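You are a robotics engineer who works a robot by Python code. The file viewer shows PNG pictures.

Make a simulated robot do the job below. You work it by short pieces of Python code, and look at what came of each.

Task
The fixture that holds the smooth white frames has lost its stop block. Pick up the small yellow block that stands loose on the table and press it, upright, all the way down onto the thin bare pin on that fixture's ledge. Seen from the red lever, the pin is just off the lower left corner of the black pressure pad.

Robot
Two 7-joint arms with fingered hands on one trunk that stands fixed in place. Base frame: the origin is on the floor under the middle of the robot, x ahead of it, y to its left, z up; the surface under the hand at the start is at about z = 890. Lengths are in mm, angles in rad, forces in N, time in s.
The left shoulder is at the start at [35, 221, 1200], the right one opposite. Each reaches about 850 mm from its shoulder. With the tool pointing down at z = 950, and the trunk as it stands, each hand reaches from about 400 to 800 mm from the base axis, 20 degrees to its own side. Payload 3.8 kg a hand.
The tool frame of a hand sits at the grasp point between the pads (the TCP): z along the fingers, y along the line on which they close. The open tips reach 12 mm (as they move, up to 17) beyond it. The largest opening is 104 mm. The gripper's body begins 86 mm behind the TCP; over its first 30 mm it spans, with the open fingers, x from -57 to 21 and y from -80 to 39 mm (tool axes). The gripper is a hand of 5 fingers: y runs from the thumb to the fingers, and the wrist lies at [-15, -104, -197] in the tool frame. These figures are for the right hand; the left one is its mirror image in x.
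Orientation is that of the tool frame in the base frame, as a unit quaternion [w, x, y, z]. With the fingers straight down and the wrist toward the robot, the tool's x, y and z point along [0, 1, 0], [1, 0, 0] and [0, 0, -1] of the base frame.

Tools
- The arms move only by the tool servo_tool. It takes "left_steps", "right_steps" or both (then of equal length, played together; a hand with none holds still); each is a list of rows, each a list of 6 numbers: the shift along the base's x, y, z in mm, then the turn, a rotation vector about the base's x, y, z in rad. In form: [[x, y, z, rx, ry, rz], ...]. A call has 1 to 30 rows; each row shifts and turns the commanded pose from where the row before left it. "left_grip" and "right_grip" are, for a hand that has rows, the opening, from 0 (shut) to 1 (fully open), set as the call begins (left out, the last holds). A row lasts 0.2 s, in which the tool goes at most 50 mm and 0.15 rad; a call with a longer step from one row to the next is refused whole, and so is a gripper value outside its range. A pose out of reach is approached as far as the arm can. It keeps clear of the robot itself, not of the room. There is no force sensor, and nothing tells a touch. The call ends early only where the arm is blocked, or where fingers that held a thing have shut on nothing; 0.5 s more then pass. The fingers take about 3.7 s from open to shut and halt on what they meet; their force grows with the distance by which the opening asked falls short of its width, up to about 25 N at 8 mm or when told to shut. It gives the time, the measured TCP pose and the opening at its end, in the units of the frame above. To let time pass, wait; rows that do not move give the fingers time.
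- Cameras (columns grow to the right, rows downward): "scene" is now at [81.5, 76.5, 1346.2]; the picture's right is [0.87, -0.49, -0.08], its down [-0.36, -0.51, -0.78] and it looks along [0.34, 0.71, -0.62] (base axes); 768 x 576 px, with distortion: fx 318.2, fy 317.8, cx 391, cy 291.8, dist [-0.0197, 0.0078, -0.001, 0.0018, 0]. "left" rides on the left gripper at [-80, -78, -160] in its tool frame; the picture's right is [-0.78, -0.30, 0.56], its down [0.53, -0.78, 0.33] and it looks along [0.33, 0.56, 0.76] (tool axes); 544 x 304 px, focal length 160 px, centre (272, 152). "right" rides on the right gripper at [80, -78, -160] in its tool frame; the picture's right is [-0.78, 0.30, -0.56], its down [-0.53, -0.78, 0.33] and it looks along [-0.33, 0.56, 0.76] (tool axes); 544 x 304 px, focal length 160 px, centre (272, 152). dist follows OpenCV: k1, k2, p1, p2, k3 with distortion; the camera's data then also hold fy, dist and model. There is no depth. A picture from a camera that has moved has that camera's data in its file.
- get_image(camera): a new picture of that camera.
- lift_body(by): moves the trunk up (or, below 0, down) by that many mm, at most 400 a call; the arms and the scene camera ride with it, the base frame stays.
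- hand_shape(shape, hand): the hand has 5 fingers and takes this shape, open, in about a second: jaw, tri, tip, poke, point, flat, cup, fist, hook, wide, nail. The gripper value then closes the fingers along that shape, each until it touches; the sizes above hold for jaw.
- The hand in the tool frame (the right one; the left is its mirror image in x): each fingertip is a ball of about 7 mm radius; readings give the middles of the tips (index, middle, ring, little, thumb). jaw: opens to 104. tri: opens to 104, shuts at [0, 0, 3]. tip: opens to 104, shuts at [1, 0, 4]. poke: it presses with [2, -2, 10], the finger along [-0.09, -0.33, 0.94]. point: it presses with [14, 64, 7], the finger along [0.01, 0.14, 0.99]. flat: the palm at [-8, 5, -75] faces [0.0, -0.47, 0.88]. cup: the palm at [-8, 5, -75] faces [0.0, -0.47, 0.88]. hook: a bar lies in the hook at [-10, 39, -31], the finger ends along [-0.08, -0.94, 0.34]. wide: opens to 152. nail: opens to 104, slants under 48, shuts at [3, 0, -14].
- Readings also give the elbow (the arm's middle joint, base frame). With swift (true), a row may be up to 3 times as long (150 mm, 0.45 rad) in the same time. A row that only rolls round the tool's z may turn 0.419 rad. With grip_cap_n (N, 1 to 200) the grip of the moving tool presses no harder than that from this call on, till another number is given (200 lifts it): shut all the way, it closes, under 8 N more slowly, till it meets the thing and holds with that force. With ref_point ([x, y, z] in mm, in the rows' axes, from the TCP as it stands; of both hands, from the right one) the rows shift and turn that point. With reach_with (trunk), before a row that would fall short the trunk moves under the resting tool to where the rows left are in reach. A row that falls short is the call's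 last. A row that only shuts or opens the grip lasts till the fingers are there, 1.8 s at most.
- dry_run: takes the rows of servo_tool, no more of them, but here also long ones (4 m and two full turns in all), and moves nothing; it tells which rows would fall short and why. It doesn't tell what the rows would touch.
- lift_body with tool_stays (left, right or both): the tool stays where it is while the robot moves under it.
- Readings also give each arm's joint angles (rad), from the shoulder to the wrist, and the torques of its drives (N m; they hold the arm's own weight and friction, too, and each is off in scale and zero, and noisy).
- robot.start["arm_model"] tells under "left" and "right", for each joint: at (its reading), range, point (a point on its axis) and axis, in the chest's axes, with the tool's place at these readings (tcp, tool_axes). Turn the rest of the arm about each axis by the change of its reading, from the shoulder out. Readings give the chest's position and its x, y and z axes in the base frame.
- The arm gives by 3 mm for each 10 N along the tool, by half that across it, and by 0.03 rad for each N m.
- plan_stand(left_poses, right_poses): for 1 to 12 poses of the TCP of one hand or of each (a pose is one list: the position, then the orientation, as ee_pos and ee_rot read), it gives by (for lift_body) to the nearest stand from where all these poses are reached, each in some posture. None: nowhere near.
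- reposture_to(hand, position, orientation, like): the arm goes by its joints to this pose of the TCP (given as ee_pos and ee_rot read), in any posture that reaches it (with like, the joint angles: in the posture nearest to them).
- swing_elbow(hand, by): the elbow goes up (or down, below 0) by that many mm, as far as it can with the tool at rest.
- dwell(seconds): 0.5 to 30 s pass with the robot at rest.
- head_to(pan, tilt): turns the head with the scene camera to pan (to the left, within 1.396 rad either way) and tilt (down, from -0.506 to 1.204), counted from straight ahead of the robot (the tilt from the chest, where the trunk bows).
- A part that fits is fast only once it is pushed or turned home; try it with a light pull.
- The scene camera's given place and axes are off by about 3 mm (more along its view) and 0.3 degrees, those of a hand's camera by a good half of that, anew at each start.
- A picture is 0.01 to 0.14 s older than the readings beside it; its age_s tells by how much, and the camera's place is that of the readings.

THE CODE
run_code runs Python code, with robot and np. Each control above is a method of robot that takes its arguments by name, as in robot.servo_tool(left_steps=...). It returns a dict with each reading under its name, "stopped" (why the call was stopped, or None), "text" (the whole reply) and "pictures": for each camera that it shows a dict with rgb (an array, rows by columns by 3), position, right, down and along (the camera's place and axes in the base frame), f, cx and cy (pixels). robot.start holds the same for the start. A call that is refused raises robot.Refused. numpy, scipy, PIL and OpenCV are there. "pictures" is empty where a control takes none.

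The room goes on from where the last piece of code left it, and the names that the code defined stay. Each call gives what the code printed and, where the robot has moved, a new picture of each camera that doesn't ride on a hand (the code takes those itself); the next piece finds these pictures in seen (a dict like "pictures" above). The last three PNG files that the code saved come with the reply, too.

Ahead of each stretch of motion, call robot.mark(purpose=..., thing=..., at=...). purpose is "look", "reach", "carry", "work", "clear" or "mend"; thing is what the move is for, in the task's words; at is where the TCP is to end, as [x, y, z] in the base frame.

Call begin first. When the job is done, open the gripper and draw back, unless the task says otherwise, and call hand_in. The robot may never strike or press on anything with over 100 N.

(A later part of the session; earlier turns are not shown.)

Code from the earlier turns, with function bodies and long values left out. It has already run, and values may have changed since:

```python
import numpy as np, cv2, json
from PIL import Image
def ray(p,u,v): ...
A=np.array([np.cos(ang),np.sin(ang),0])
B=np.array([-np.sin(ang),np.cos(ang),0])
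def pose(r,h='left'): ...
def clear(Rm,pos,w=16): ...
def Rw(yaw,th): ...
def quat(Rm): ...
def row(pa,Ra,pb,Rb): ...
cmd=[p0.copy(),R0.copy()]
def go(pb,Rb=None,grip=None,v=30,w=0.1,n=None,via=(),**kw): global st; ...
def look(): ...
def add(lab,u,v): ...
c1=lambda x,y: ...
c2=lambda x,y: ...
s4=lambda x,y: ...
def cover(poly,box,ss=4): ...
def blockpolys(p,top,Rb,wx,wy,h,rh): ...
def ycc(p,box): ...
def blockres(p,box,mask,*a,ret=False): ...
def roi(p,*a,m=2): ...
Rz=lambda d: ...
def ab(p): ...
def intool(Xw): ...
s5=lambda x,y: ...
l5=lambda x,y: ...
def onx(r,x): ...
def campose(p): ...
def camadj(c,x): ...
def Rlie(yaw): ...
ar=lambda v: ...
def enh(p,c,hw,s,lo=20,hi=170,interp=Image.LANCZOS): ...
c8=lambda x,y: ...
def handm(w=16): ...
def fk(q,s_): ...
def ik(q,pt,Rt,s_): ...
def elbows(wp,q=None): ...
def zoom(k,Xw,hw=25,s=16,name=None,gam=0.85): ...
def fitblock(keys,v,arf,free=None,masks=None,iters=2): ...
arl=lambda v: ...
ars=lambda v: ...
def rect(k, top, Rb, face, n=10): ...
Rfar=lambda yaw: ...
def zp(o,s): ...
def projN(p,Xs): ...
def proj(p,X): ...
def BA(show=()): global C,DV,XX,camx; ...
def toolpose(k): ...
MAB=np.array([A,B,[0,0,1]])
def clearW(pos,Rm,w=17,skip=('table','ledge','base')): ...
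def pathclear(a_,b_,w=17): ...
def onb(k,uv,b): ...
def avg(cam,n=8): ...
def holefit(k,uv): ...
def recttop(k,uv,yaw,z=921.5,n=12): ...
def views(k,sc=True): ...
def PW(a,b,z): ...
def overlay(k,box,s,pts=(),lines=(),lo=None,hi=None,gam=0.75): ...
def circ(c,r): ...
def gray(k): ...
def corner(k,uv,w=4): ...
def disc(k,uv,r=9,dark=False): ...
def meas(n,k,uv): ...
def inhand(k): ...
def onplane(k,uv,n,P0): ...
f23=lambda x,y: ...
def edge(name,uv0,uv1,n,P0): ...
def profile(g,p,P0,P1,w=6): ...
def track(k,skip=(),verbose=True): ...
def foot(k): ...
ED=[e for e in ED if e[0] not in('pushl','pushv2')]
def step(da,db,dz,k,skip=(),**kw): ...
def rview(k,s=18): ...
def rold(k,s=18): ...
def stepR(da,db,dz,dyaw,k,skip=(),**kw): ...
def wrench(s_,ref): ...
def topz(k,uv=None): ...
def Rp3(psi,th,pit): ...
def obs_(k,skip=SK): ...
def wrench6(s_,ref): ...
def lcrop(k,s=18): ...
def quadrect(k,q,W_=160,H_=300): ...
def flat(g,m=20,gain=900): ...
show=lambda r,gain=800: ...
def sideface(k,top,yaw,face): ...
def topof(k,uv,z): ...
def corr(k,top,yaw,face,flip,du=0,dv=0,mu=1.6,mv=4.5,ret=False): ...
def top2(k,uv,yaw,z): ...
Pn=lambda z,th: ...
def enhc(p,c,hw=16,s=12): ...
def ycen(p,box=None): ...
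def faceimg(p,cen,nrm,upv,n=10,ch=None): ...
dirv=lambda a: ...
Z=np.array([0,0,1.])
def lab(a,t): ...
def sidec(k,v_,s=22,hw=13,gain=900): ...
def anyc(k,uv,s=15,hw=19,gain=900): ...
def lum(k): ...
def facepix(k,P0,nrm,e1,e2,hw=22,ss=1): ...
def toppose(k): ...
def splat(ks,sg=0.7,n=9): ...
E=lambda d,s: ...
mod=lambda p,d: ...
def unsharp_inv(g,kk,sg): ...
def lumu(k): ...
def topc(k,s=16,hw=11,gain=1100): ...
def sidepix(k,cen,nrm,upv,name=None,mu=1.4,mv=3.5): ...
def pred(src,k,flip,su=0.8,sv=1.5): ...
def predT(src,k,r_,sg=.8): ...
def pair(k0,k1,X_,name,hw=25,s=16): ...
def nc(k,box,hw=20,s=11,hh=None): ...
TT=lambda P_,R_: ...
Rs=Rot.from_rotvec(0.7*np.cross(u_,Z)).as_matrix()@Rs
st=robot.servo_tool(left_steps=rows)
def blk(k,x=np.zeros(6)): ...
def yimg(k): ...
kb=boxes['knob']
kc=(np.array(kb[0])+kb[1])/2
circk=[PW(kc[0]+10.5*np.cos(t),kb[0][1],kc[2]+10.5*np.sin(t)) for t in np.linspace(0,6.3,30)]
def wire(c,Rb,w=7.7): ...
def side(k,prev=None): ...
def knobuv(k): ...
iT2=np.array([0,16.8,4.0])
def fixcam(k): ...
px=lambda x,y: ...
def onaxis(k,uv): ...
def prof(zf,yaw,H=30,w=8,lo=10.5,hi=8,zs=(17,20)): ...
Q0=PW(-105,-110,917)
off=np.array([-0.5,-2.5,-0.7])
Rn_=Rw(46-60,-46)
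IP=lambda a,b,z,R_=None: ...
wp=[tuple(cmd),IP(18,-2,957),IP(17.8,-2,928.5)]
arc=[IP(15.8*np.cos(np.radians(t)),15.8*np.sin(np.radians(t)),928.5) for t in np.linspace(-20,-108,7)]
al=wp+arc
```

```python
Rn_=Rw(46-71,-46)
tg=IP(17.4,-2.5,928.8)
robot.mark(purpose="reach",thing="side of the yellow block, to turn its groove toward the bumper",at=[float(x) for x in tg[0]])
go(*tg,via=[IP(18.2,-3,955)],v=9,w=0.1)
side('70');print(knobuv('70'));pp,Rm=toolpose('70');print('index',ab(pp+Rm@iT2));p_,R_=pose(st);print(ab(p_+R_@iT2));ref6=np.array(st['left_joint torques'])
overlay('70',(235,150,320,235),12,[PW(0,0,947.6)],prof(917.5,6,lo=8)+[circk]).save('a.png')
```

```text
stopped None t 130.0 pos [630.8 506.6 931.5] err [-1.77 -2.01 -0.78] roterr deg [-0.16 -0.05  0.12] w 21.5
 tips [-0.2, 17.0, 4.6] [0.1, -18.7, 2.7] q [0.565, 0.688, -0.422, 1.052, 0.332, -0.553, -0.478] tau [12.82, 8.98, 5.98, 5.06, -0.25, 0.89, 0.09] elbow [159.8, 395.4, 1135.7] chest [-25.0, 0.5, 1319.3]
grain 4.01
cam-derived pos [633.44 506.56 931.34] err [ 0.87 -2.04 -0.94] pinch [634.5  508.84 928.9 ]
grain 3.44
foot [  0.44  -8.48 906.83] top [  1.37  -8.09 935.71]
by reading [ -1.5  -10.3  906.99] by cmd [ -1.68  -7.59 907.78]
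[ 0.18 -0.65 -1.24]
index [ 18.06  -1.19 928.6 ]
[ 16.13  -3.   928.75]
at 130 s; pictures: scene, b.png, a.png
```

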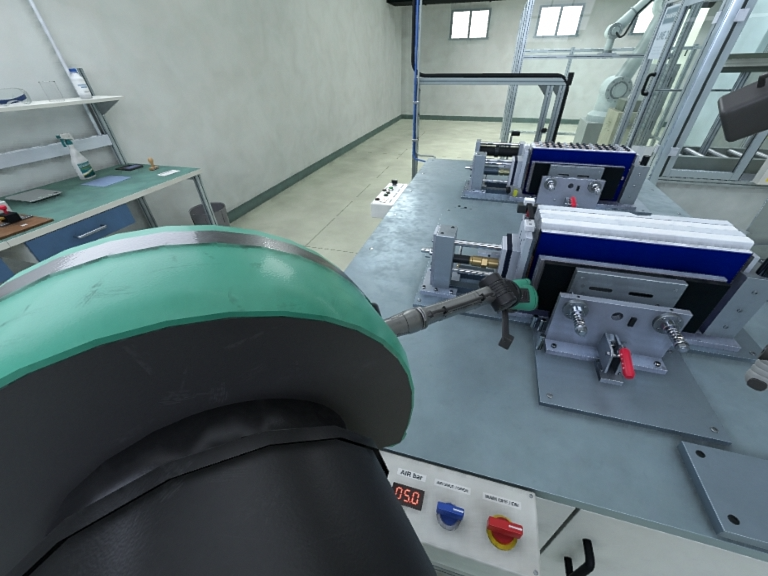

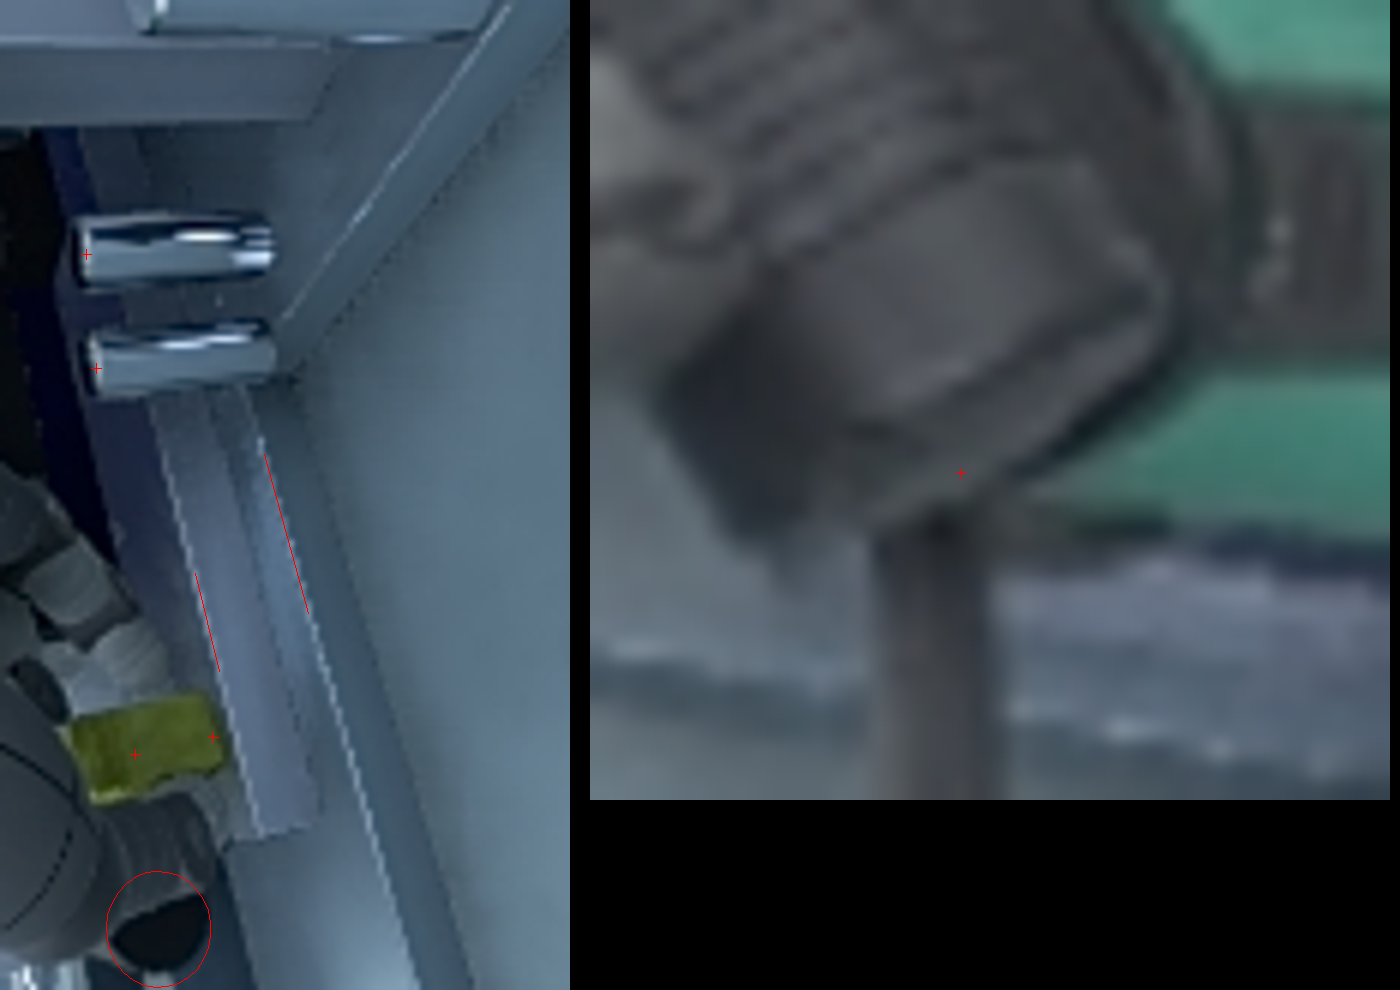

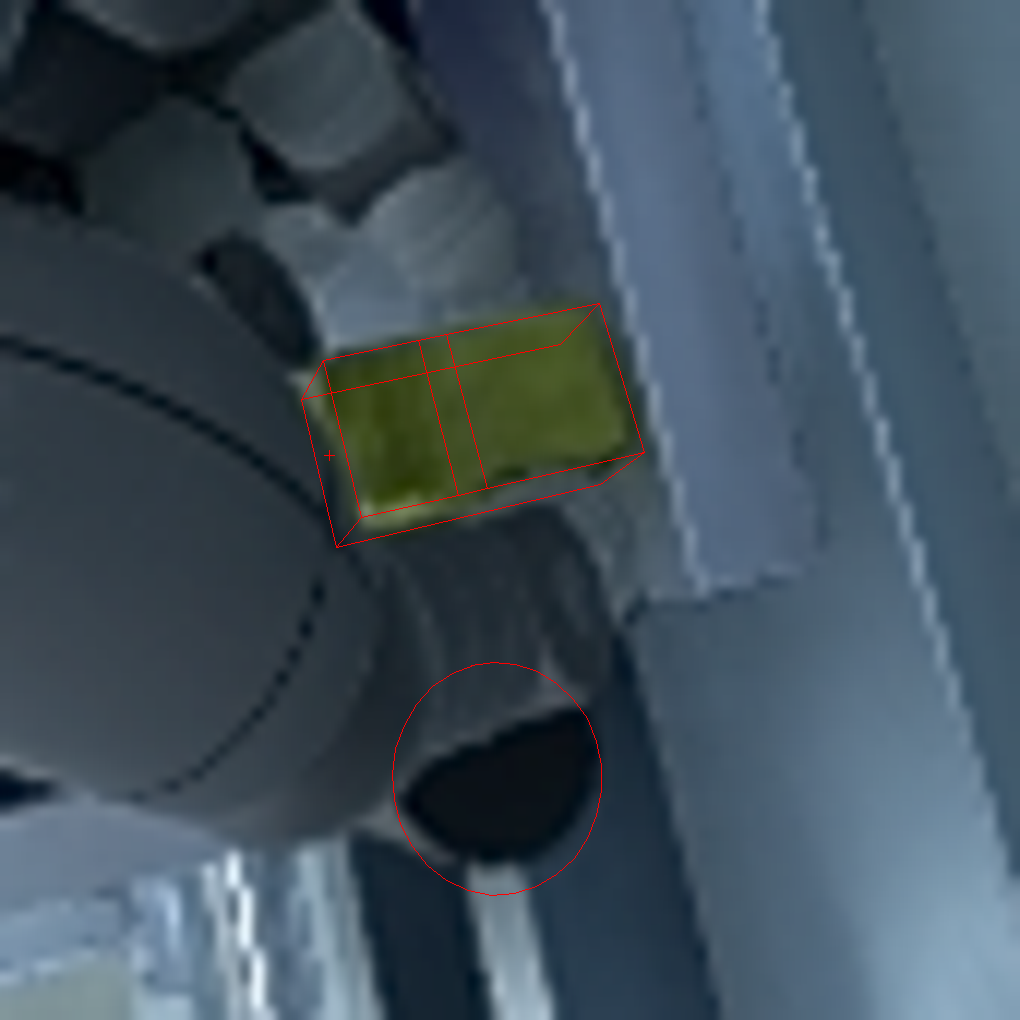

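```python
im=Image.new('RGB',(1920,1280))
for i,k in enumerate(('65','66','67','68','69','70')):
    C[k]=camadj(k,camx);u,v=proj(C[k],PW(kc[0],kb[0][1],kc[2])).astype(int)
    im.paste(overlay(k,(u-16,v-22,u+24,v+18),16,[PW(-20.5,-12.5,916.8)],[circk],gam=.55),(640*(i%3),640*(i//3)))
im.save('a.png')
overlay('70',(0,0,544,304),3).save('b.png')
```

```text
at 130 s; pictures: a.png, b.png
```

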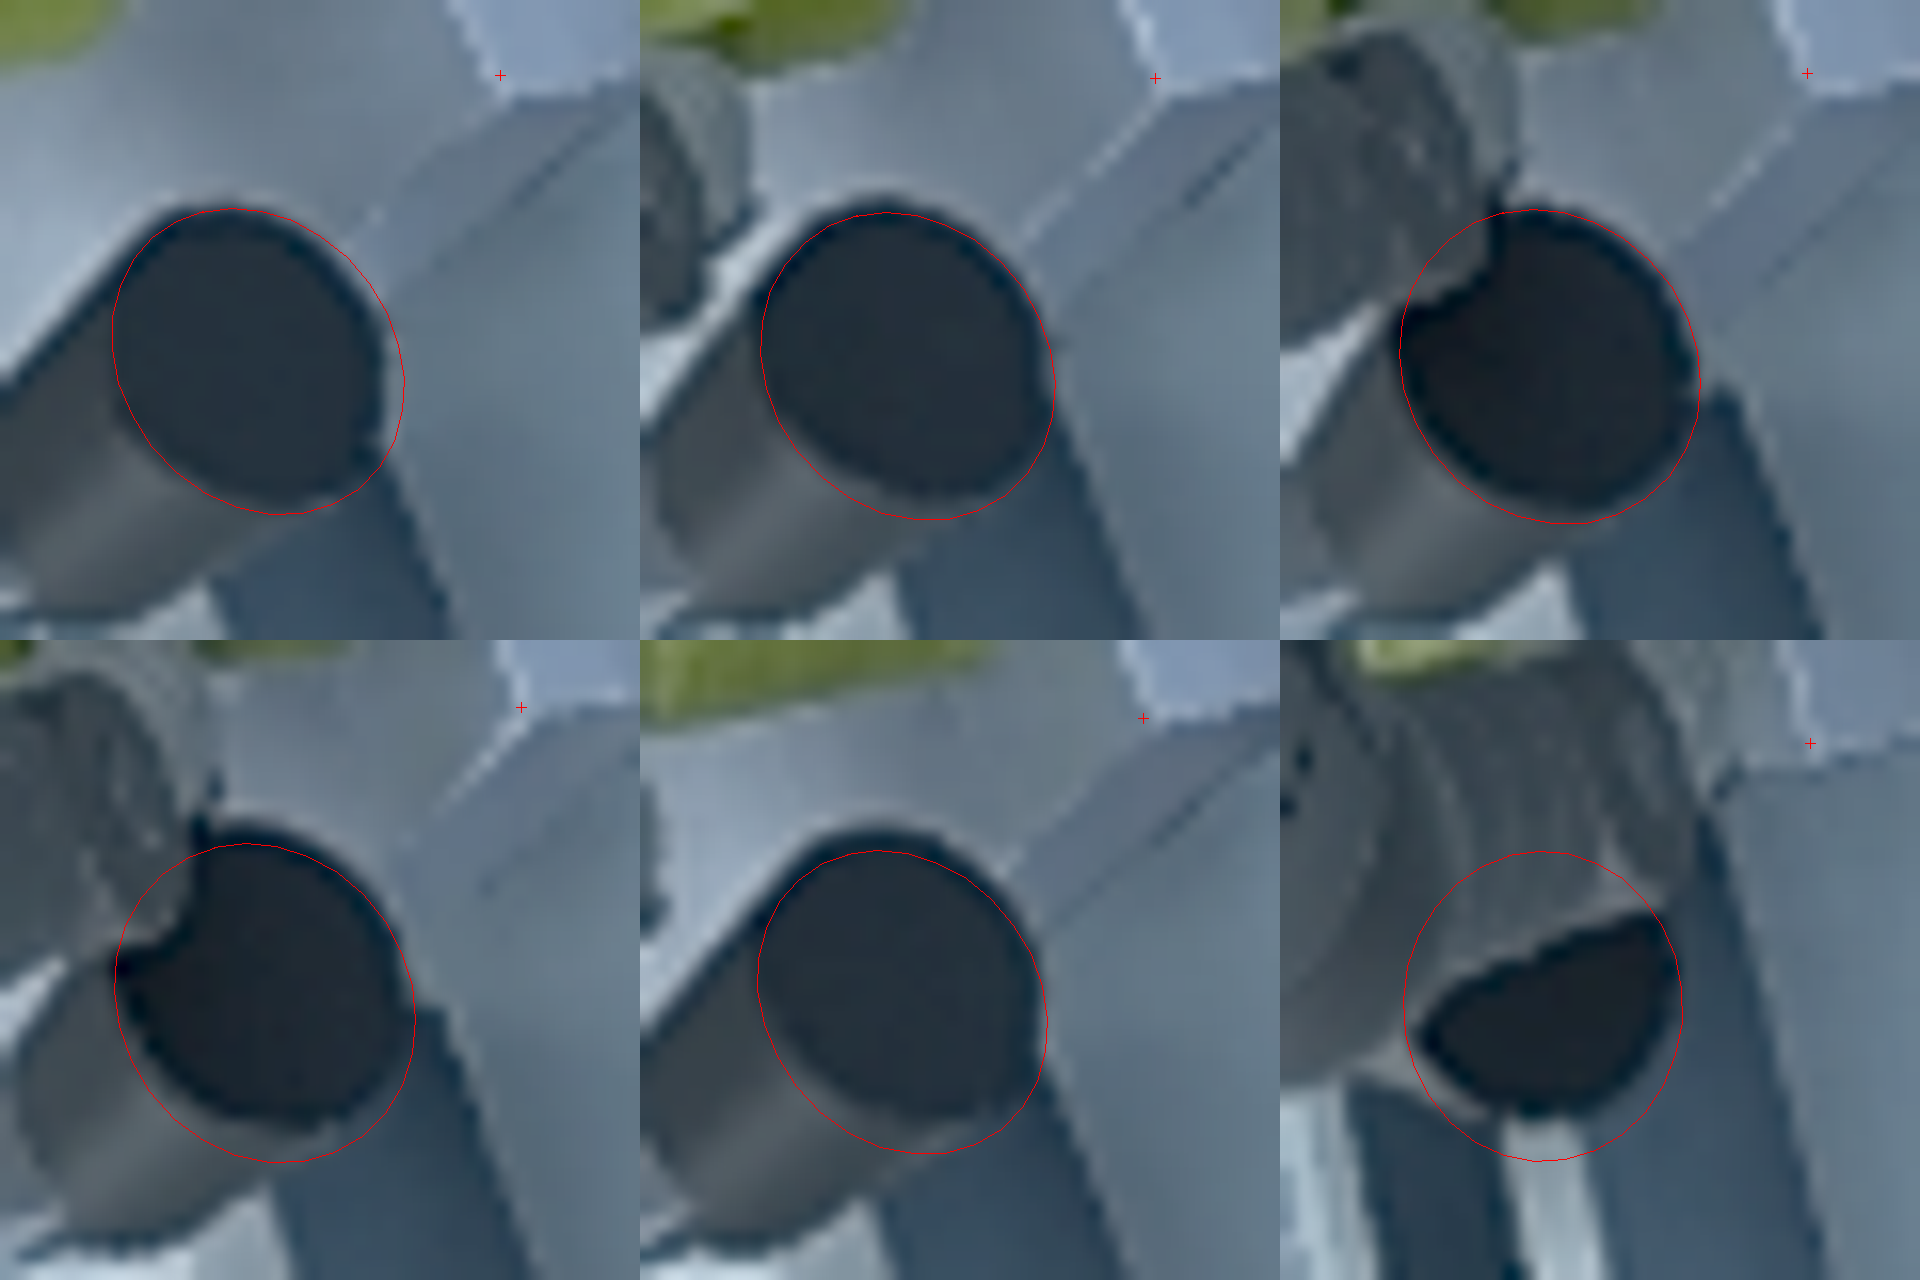

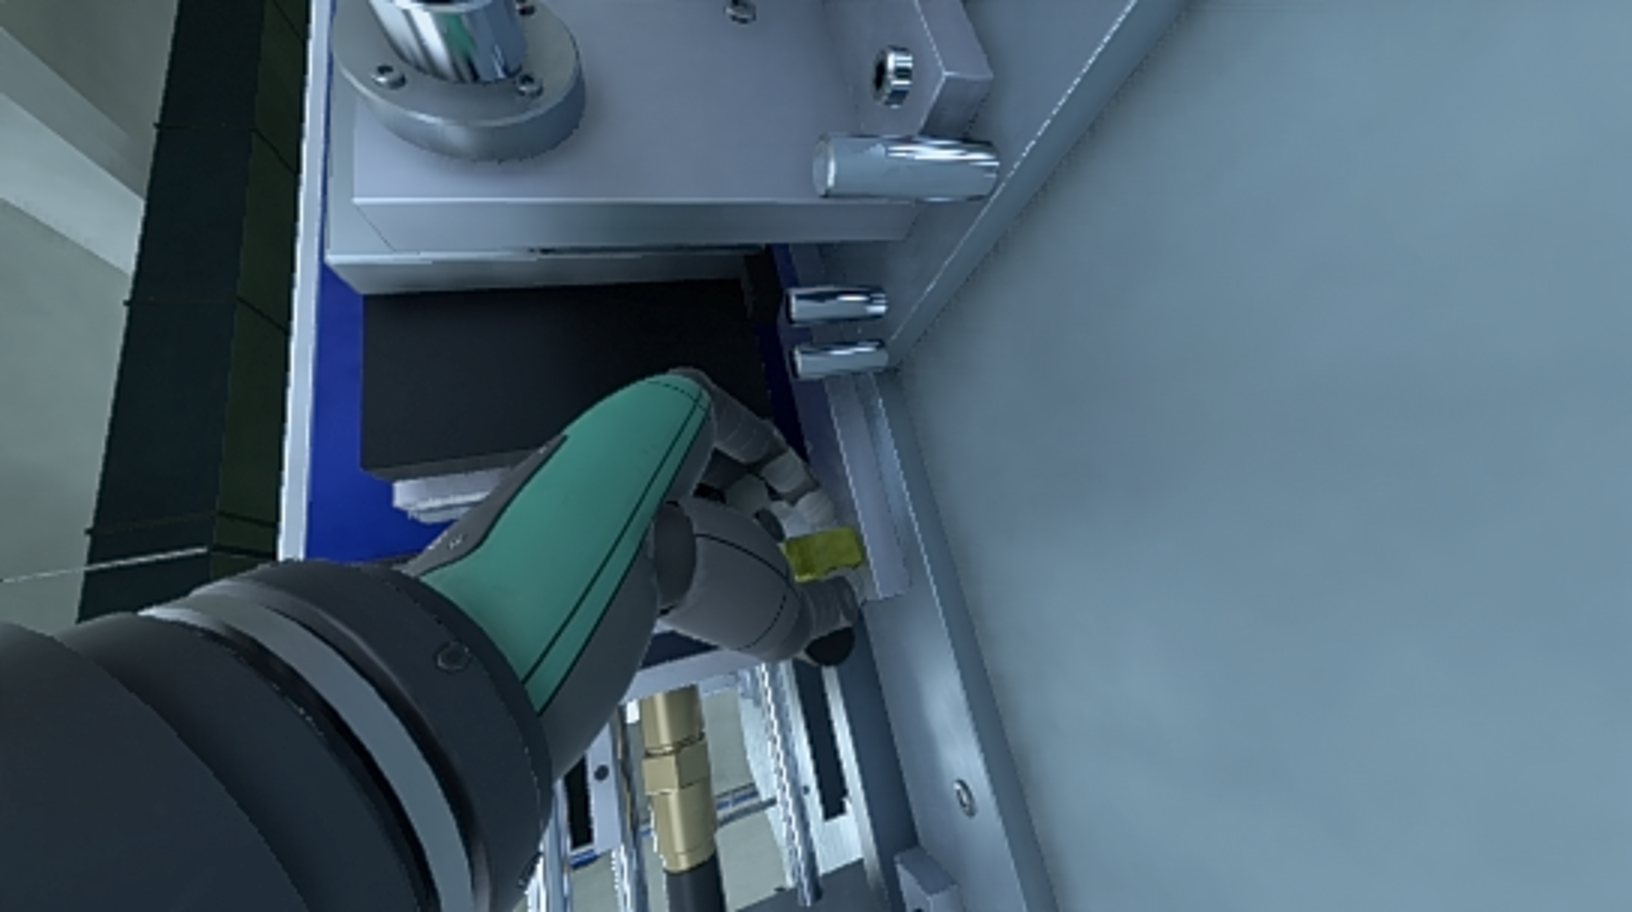

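```python
RO=15.7
arc=[IP(RO*np.cos(np.radians(t)),RO*np.sin(np.radians(t))-0.3,928.8) for t in np.linspace(-12,-102,8)]
robot.mark(purpose="work",thing="turn the yellow block on the pin, groove toward the bumper",at=[float(x) for x in arc[-1][0]])
go(*arc[-1],via=arc[:-1])
side('71');pp,Rm=toolpose('71');print('index',ab(pp+Rm@iT2));p_,R_=pose(st);print(ab(p_+R_@iT2))
def gprof(yaw,zf=917.5,H=30,da=0,db=0):
    e1=np.cos(np.radians(yaw))*A+np.sin(np.radians(yaw))*B;e2=np.cross(Z,e1);P_=[(8,0),(-8,0),(-8,15)]+[(-15.9+10.5*np.cos(t),21.5+10.5*np.sin(t)) for t in np.linspace(-.6,.6,5)]+[(-8,28),(-8,H),(8,H),(8,0)]
    f=lambda s,b,z:PW(da,db,zf+z)+s*7.8*e1+b*e2
    return [[f(s,b,z) for b,z in P_] for s in(-1,1)]+[[f(-1,b,z),f(1,b,z)] for b,z in ((-8,0),(-8,H),(8,H),(8,0))]
def shot(k,yaw,name='a.png'):
    u,v=proj(C[k],PW(0,0,932)).astype(int);bx=(u-28,v-25,u+28,v+25);im=Image.new('RGB',(1904,850))
    im.paste(overlay(k,bx,17),(0,0));im.paste(overlay(k,bx,17,[PW(0,0,947.5)],gprof(yaw)+[circk,[ED[0][1]-33*A,ED[0][2]]]),(952,0));im.save(name)
shot('71',-88)
```

```text
stopped None t 132.0 pos [609.6 513.  933.2] err [ 1.03 -0.5   0.92] roterr deg [-0.25 -0.11  0.09] w 21.2
 tips [0.0, 16.6, 3.9] [0.1, -18.7, 2.7] q [0.463, 0.752, -0.386, 1.178, 0.335, -0.576, -0.435] tau [11.52, 9.79, 6.53, 4.3, -0.26, 0.93, 0.12] elbow [132.3, 414.1, 1134.6] chest [-25.2, 0.5, 1319.3]
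grain 3.44
cam-derived pos [608.84 512.04 932.67] err [ 0.27 -1.45  0.39] pinch [609.9  514.32 930.23]
grain 3.12
foot [-21.06 -21.66 908.16] top [-20.14 -21.23 937.04]
by reading [-21.15 -20.43 908.69] by cmd [-22.35 -20.75 907.78]
index [ -3.44 -14.35 929.92]
[ -3.55 -13.13 930.47]
at 132 s; pictures: scene, b.png, a.png
```

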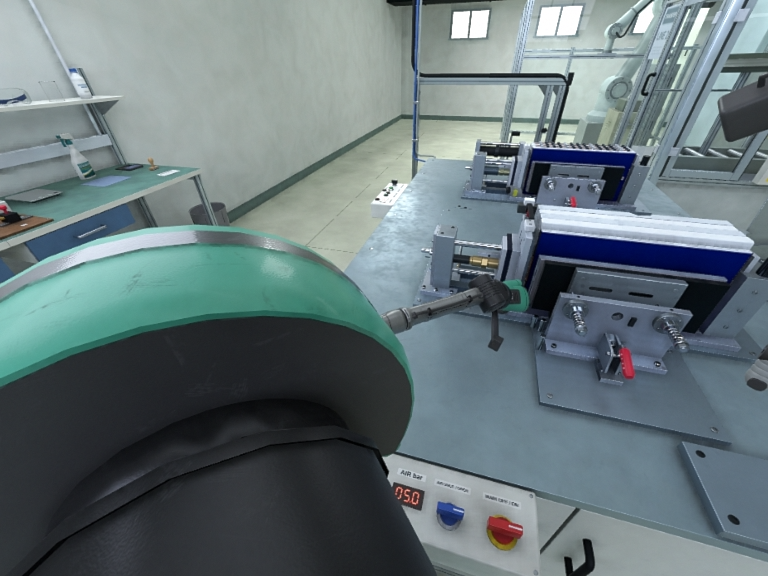

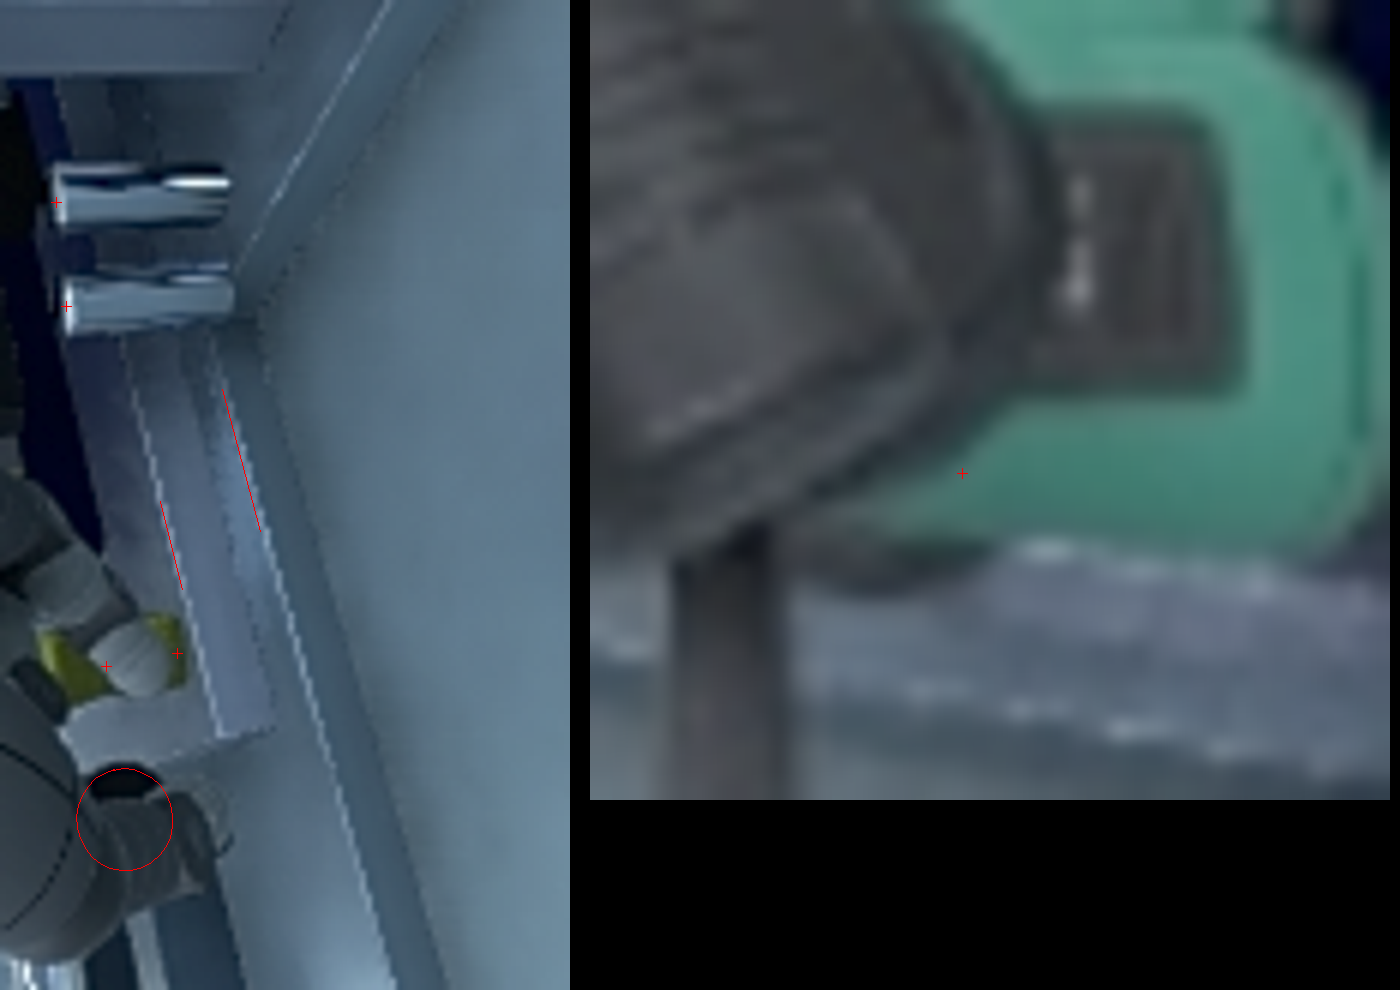

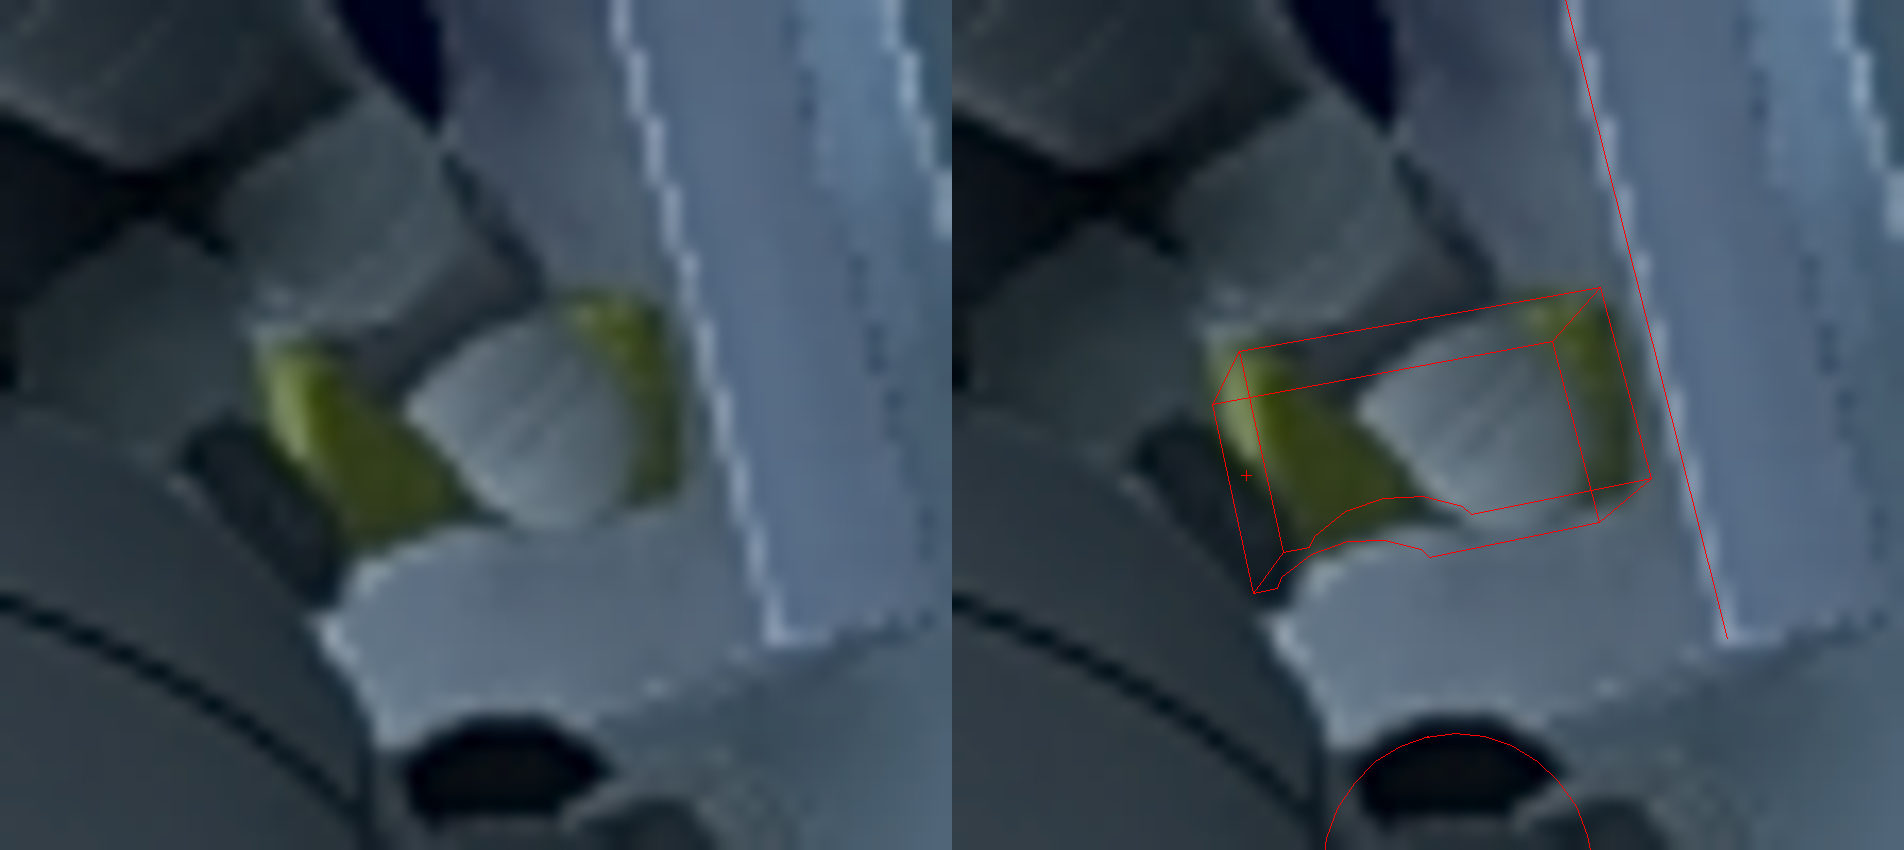

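```python
Rs=Rw(46-90,-46);off=np.array([-0.2,-2.5,-0.4])
PP=lambda a,b,z:(PW(a,b,z)-Rs@[0,0,3.5]-off,Rs)
wp=[tuple(cmd),IP(-1,-21,931),PP(2.2,-20,939)]
print([pathclear((wp[i][0]+off,wp[i][1]),(wp[i+1][0]+off,wp[i+1][1]),23) for i in range(2)])
robot.mark(purpose="reach",thing="yellow block on the pin, to press it home",at=[float(x) for x in PP(2.2,0,939)[0]])
go(*wp[2],via=[wp[1]],w=0.1)
side('72');pp,Rm=toolpose('72');print('pinch',ab(pp+Rm@[0,0,3.5]));p_,R_=pose(st);print(ab(p_+R_@[0,0,3.5]));shot('72',-90)
```

```text
[(np.float64(14.6), 'knob'), (np.float64(9.5), 'knob')]
stopped None t 134.0 pos [624.2 496.5 943.5] err [ 0.33 -3.77  1.67] roterr deg [-0.32  0.25 -0.06] w 21.7
 tips [-0.4, 18.5, 3.2] [0.1, -18.7, 2.7] q [0.6, 0.916, -0.665, 1.103, 1.148, -0.389, -1.126] tau [11.14, 9.63, 7.32, 3.3, -0.05, 1.09, 0.16] elbow [140.6, 442.3, 1174.2] chest [-25.0, 0.5, 1319.3]
grain 2.43
cam-derived pos [622.96 495.08 943.03] err [-0.92 -5.19  1.2 ] pinch [624.7  496.89 940.59]
grain 1.91
foot [  1.21 -23.27 918.53] top [  2.35 -23.12 947.4 ]
by reading [  1.18 -21.43 918.99] by cmd [ -1.69 -18.78 917.33]
pinch [  3.55 -22.44 940.59]
[  3.47 -20.57 941.05]
at 134 s; pictures: scene, b.png, a.png
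```

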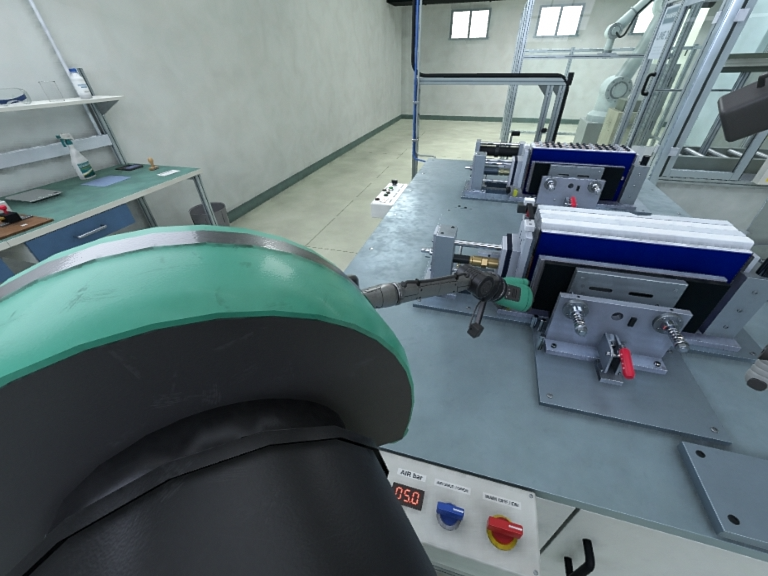

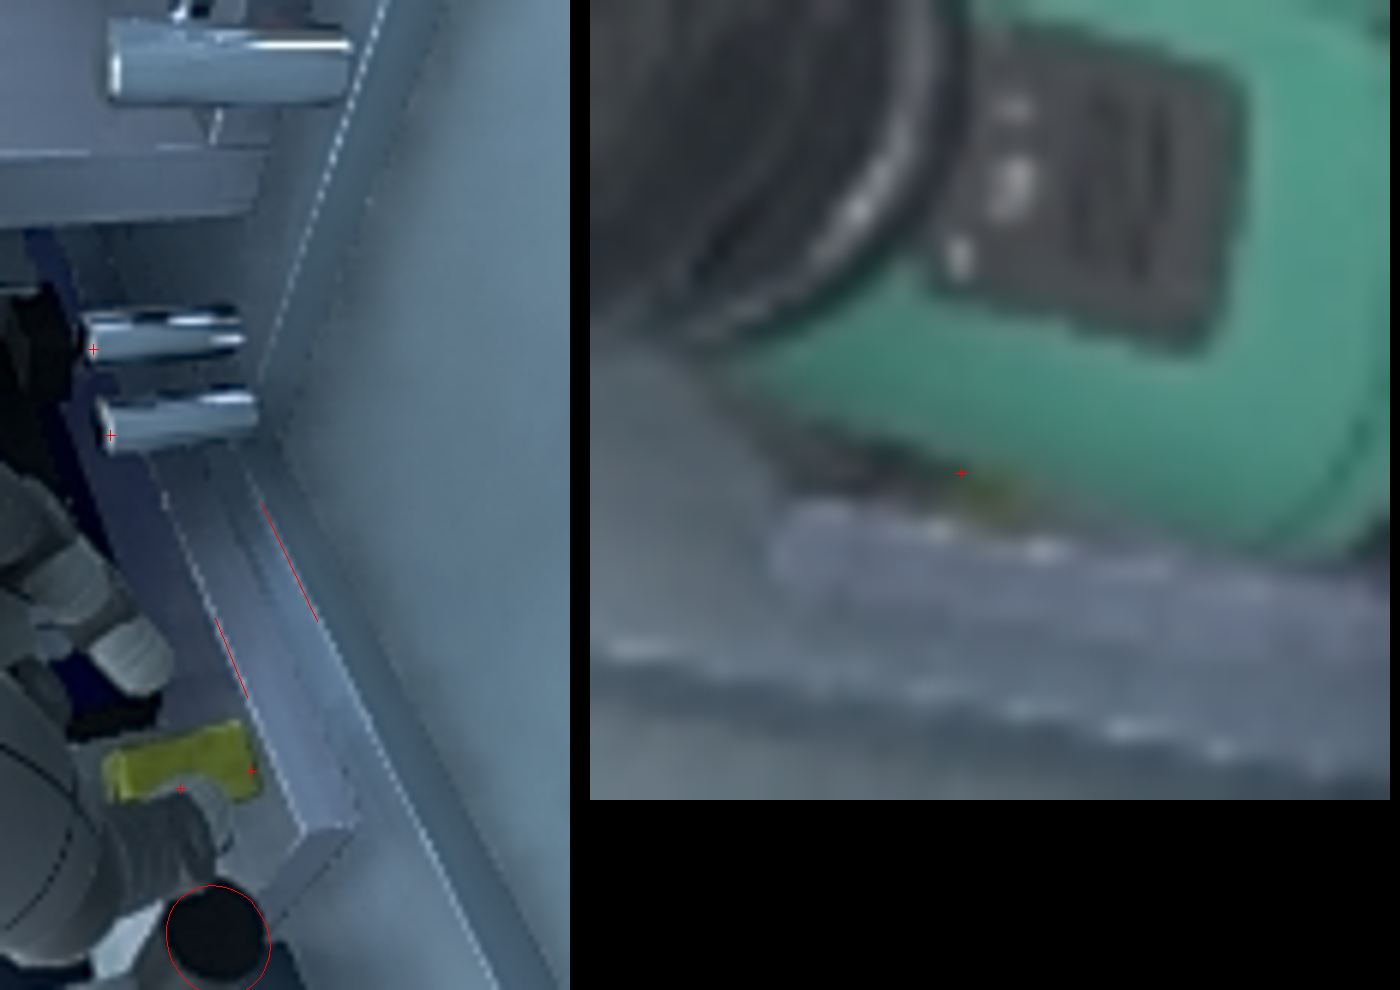

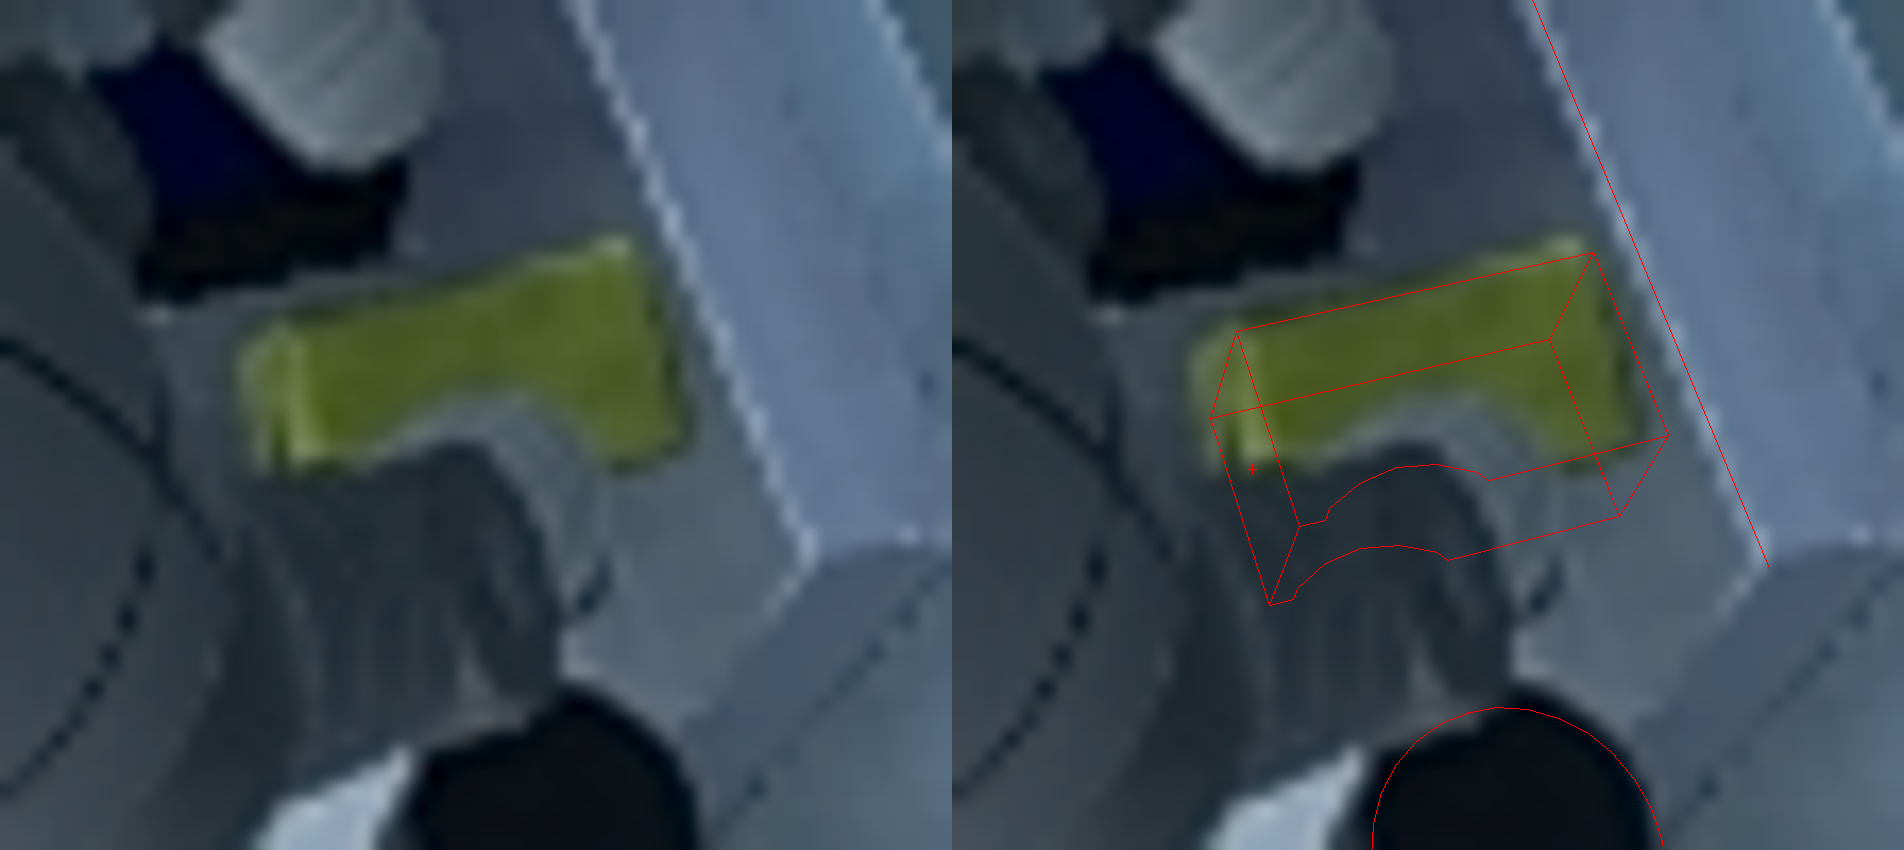

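```python
go(cmd[0]+21*B+0.1*A+[0,0,-0.6],n=3,grip=0.165)
side('73');pp,Rm=toolpose('73');print('pinch',ab(pp+Rm@[0,0,3.5]));p_,R_=pose(st);print(ab(p_+R_@[0,0,3.5]));shot('73',-90);ref7=np.array(st['left_joint torques'])
```

```text
stopped None t 135.3 pos [638.4 509.7 943.1] err [-0.13 -5.61  1.87] roterr deg [-0.32  0.25 -0.06] w 15.9
 tips [-1.5, 15.9, 4.0] [-1.5, -16.5, 3.6] q [0.681, 0.855, -0.667, 0.953, 1.299, -0.405, -1.339] tau [12.61, 9.79, 6.72, 2.59, -0.14, 1.06, 0.12] elbow [161.8, 427.6, 1170.6] chest [-26.6, -0.2, 1319.8]
grain 4.76
cam-derived pos [637.73 510.39 941.07] err [-0.8  -4.92 -0.16] pinch [639.47 512.2  938.64]
grain 2.51
foot [  1.18  -1.94 916.58] top [  2.35  -1.85 945.45]
by reading [  2.23  -2.07 918.59] by cmd [ -1.59   2.22 916.73]
pinch [  3.55  -1.17 938.64]
[  4.51  -1.21 940.65]
at 135 s; pictures: scene, b.png, a.png
```

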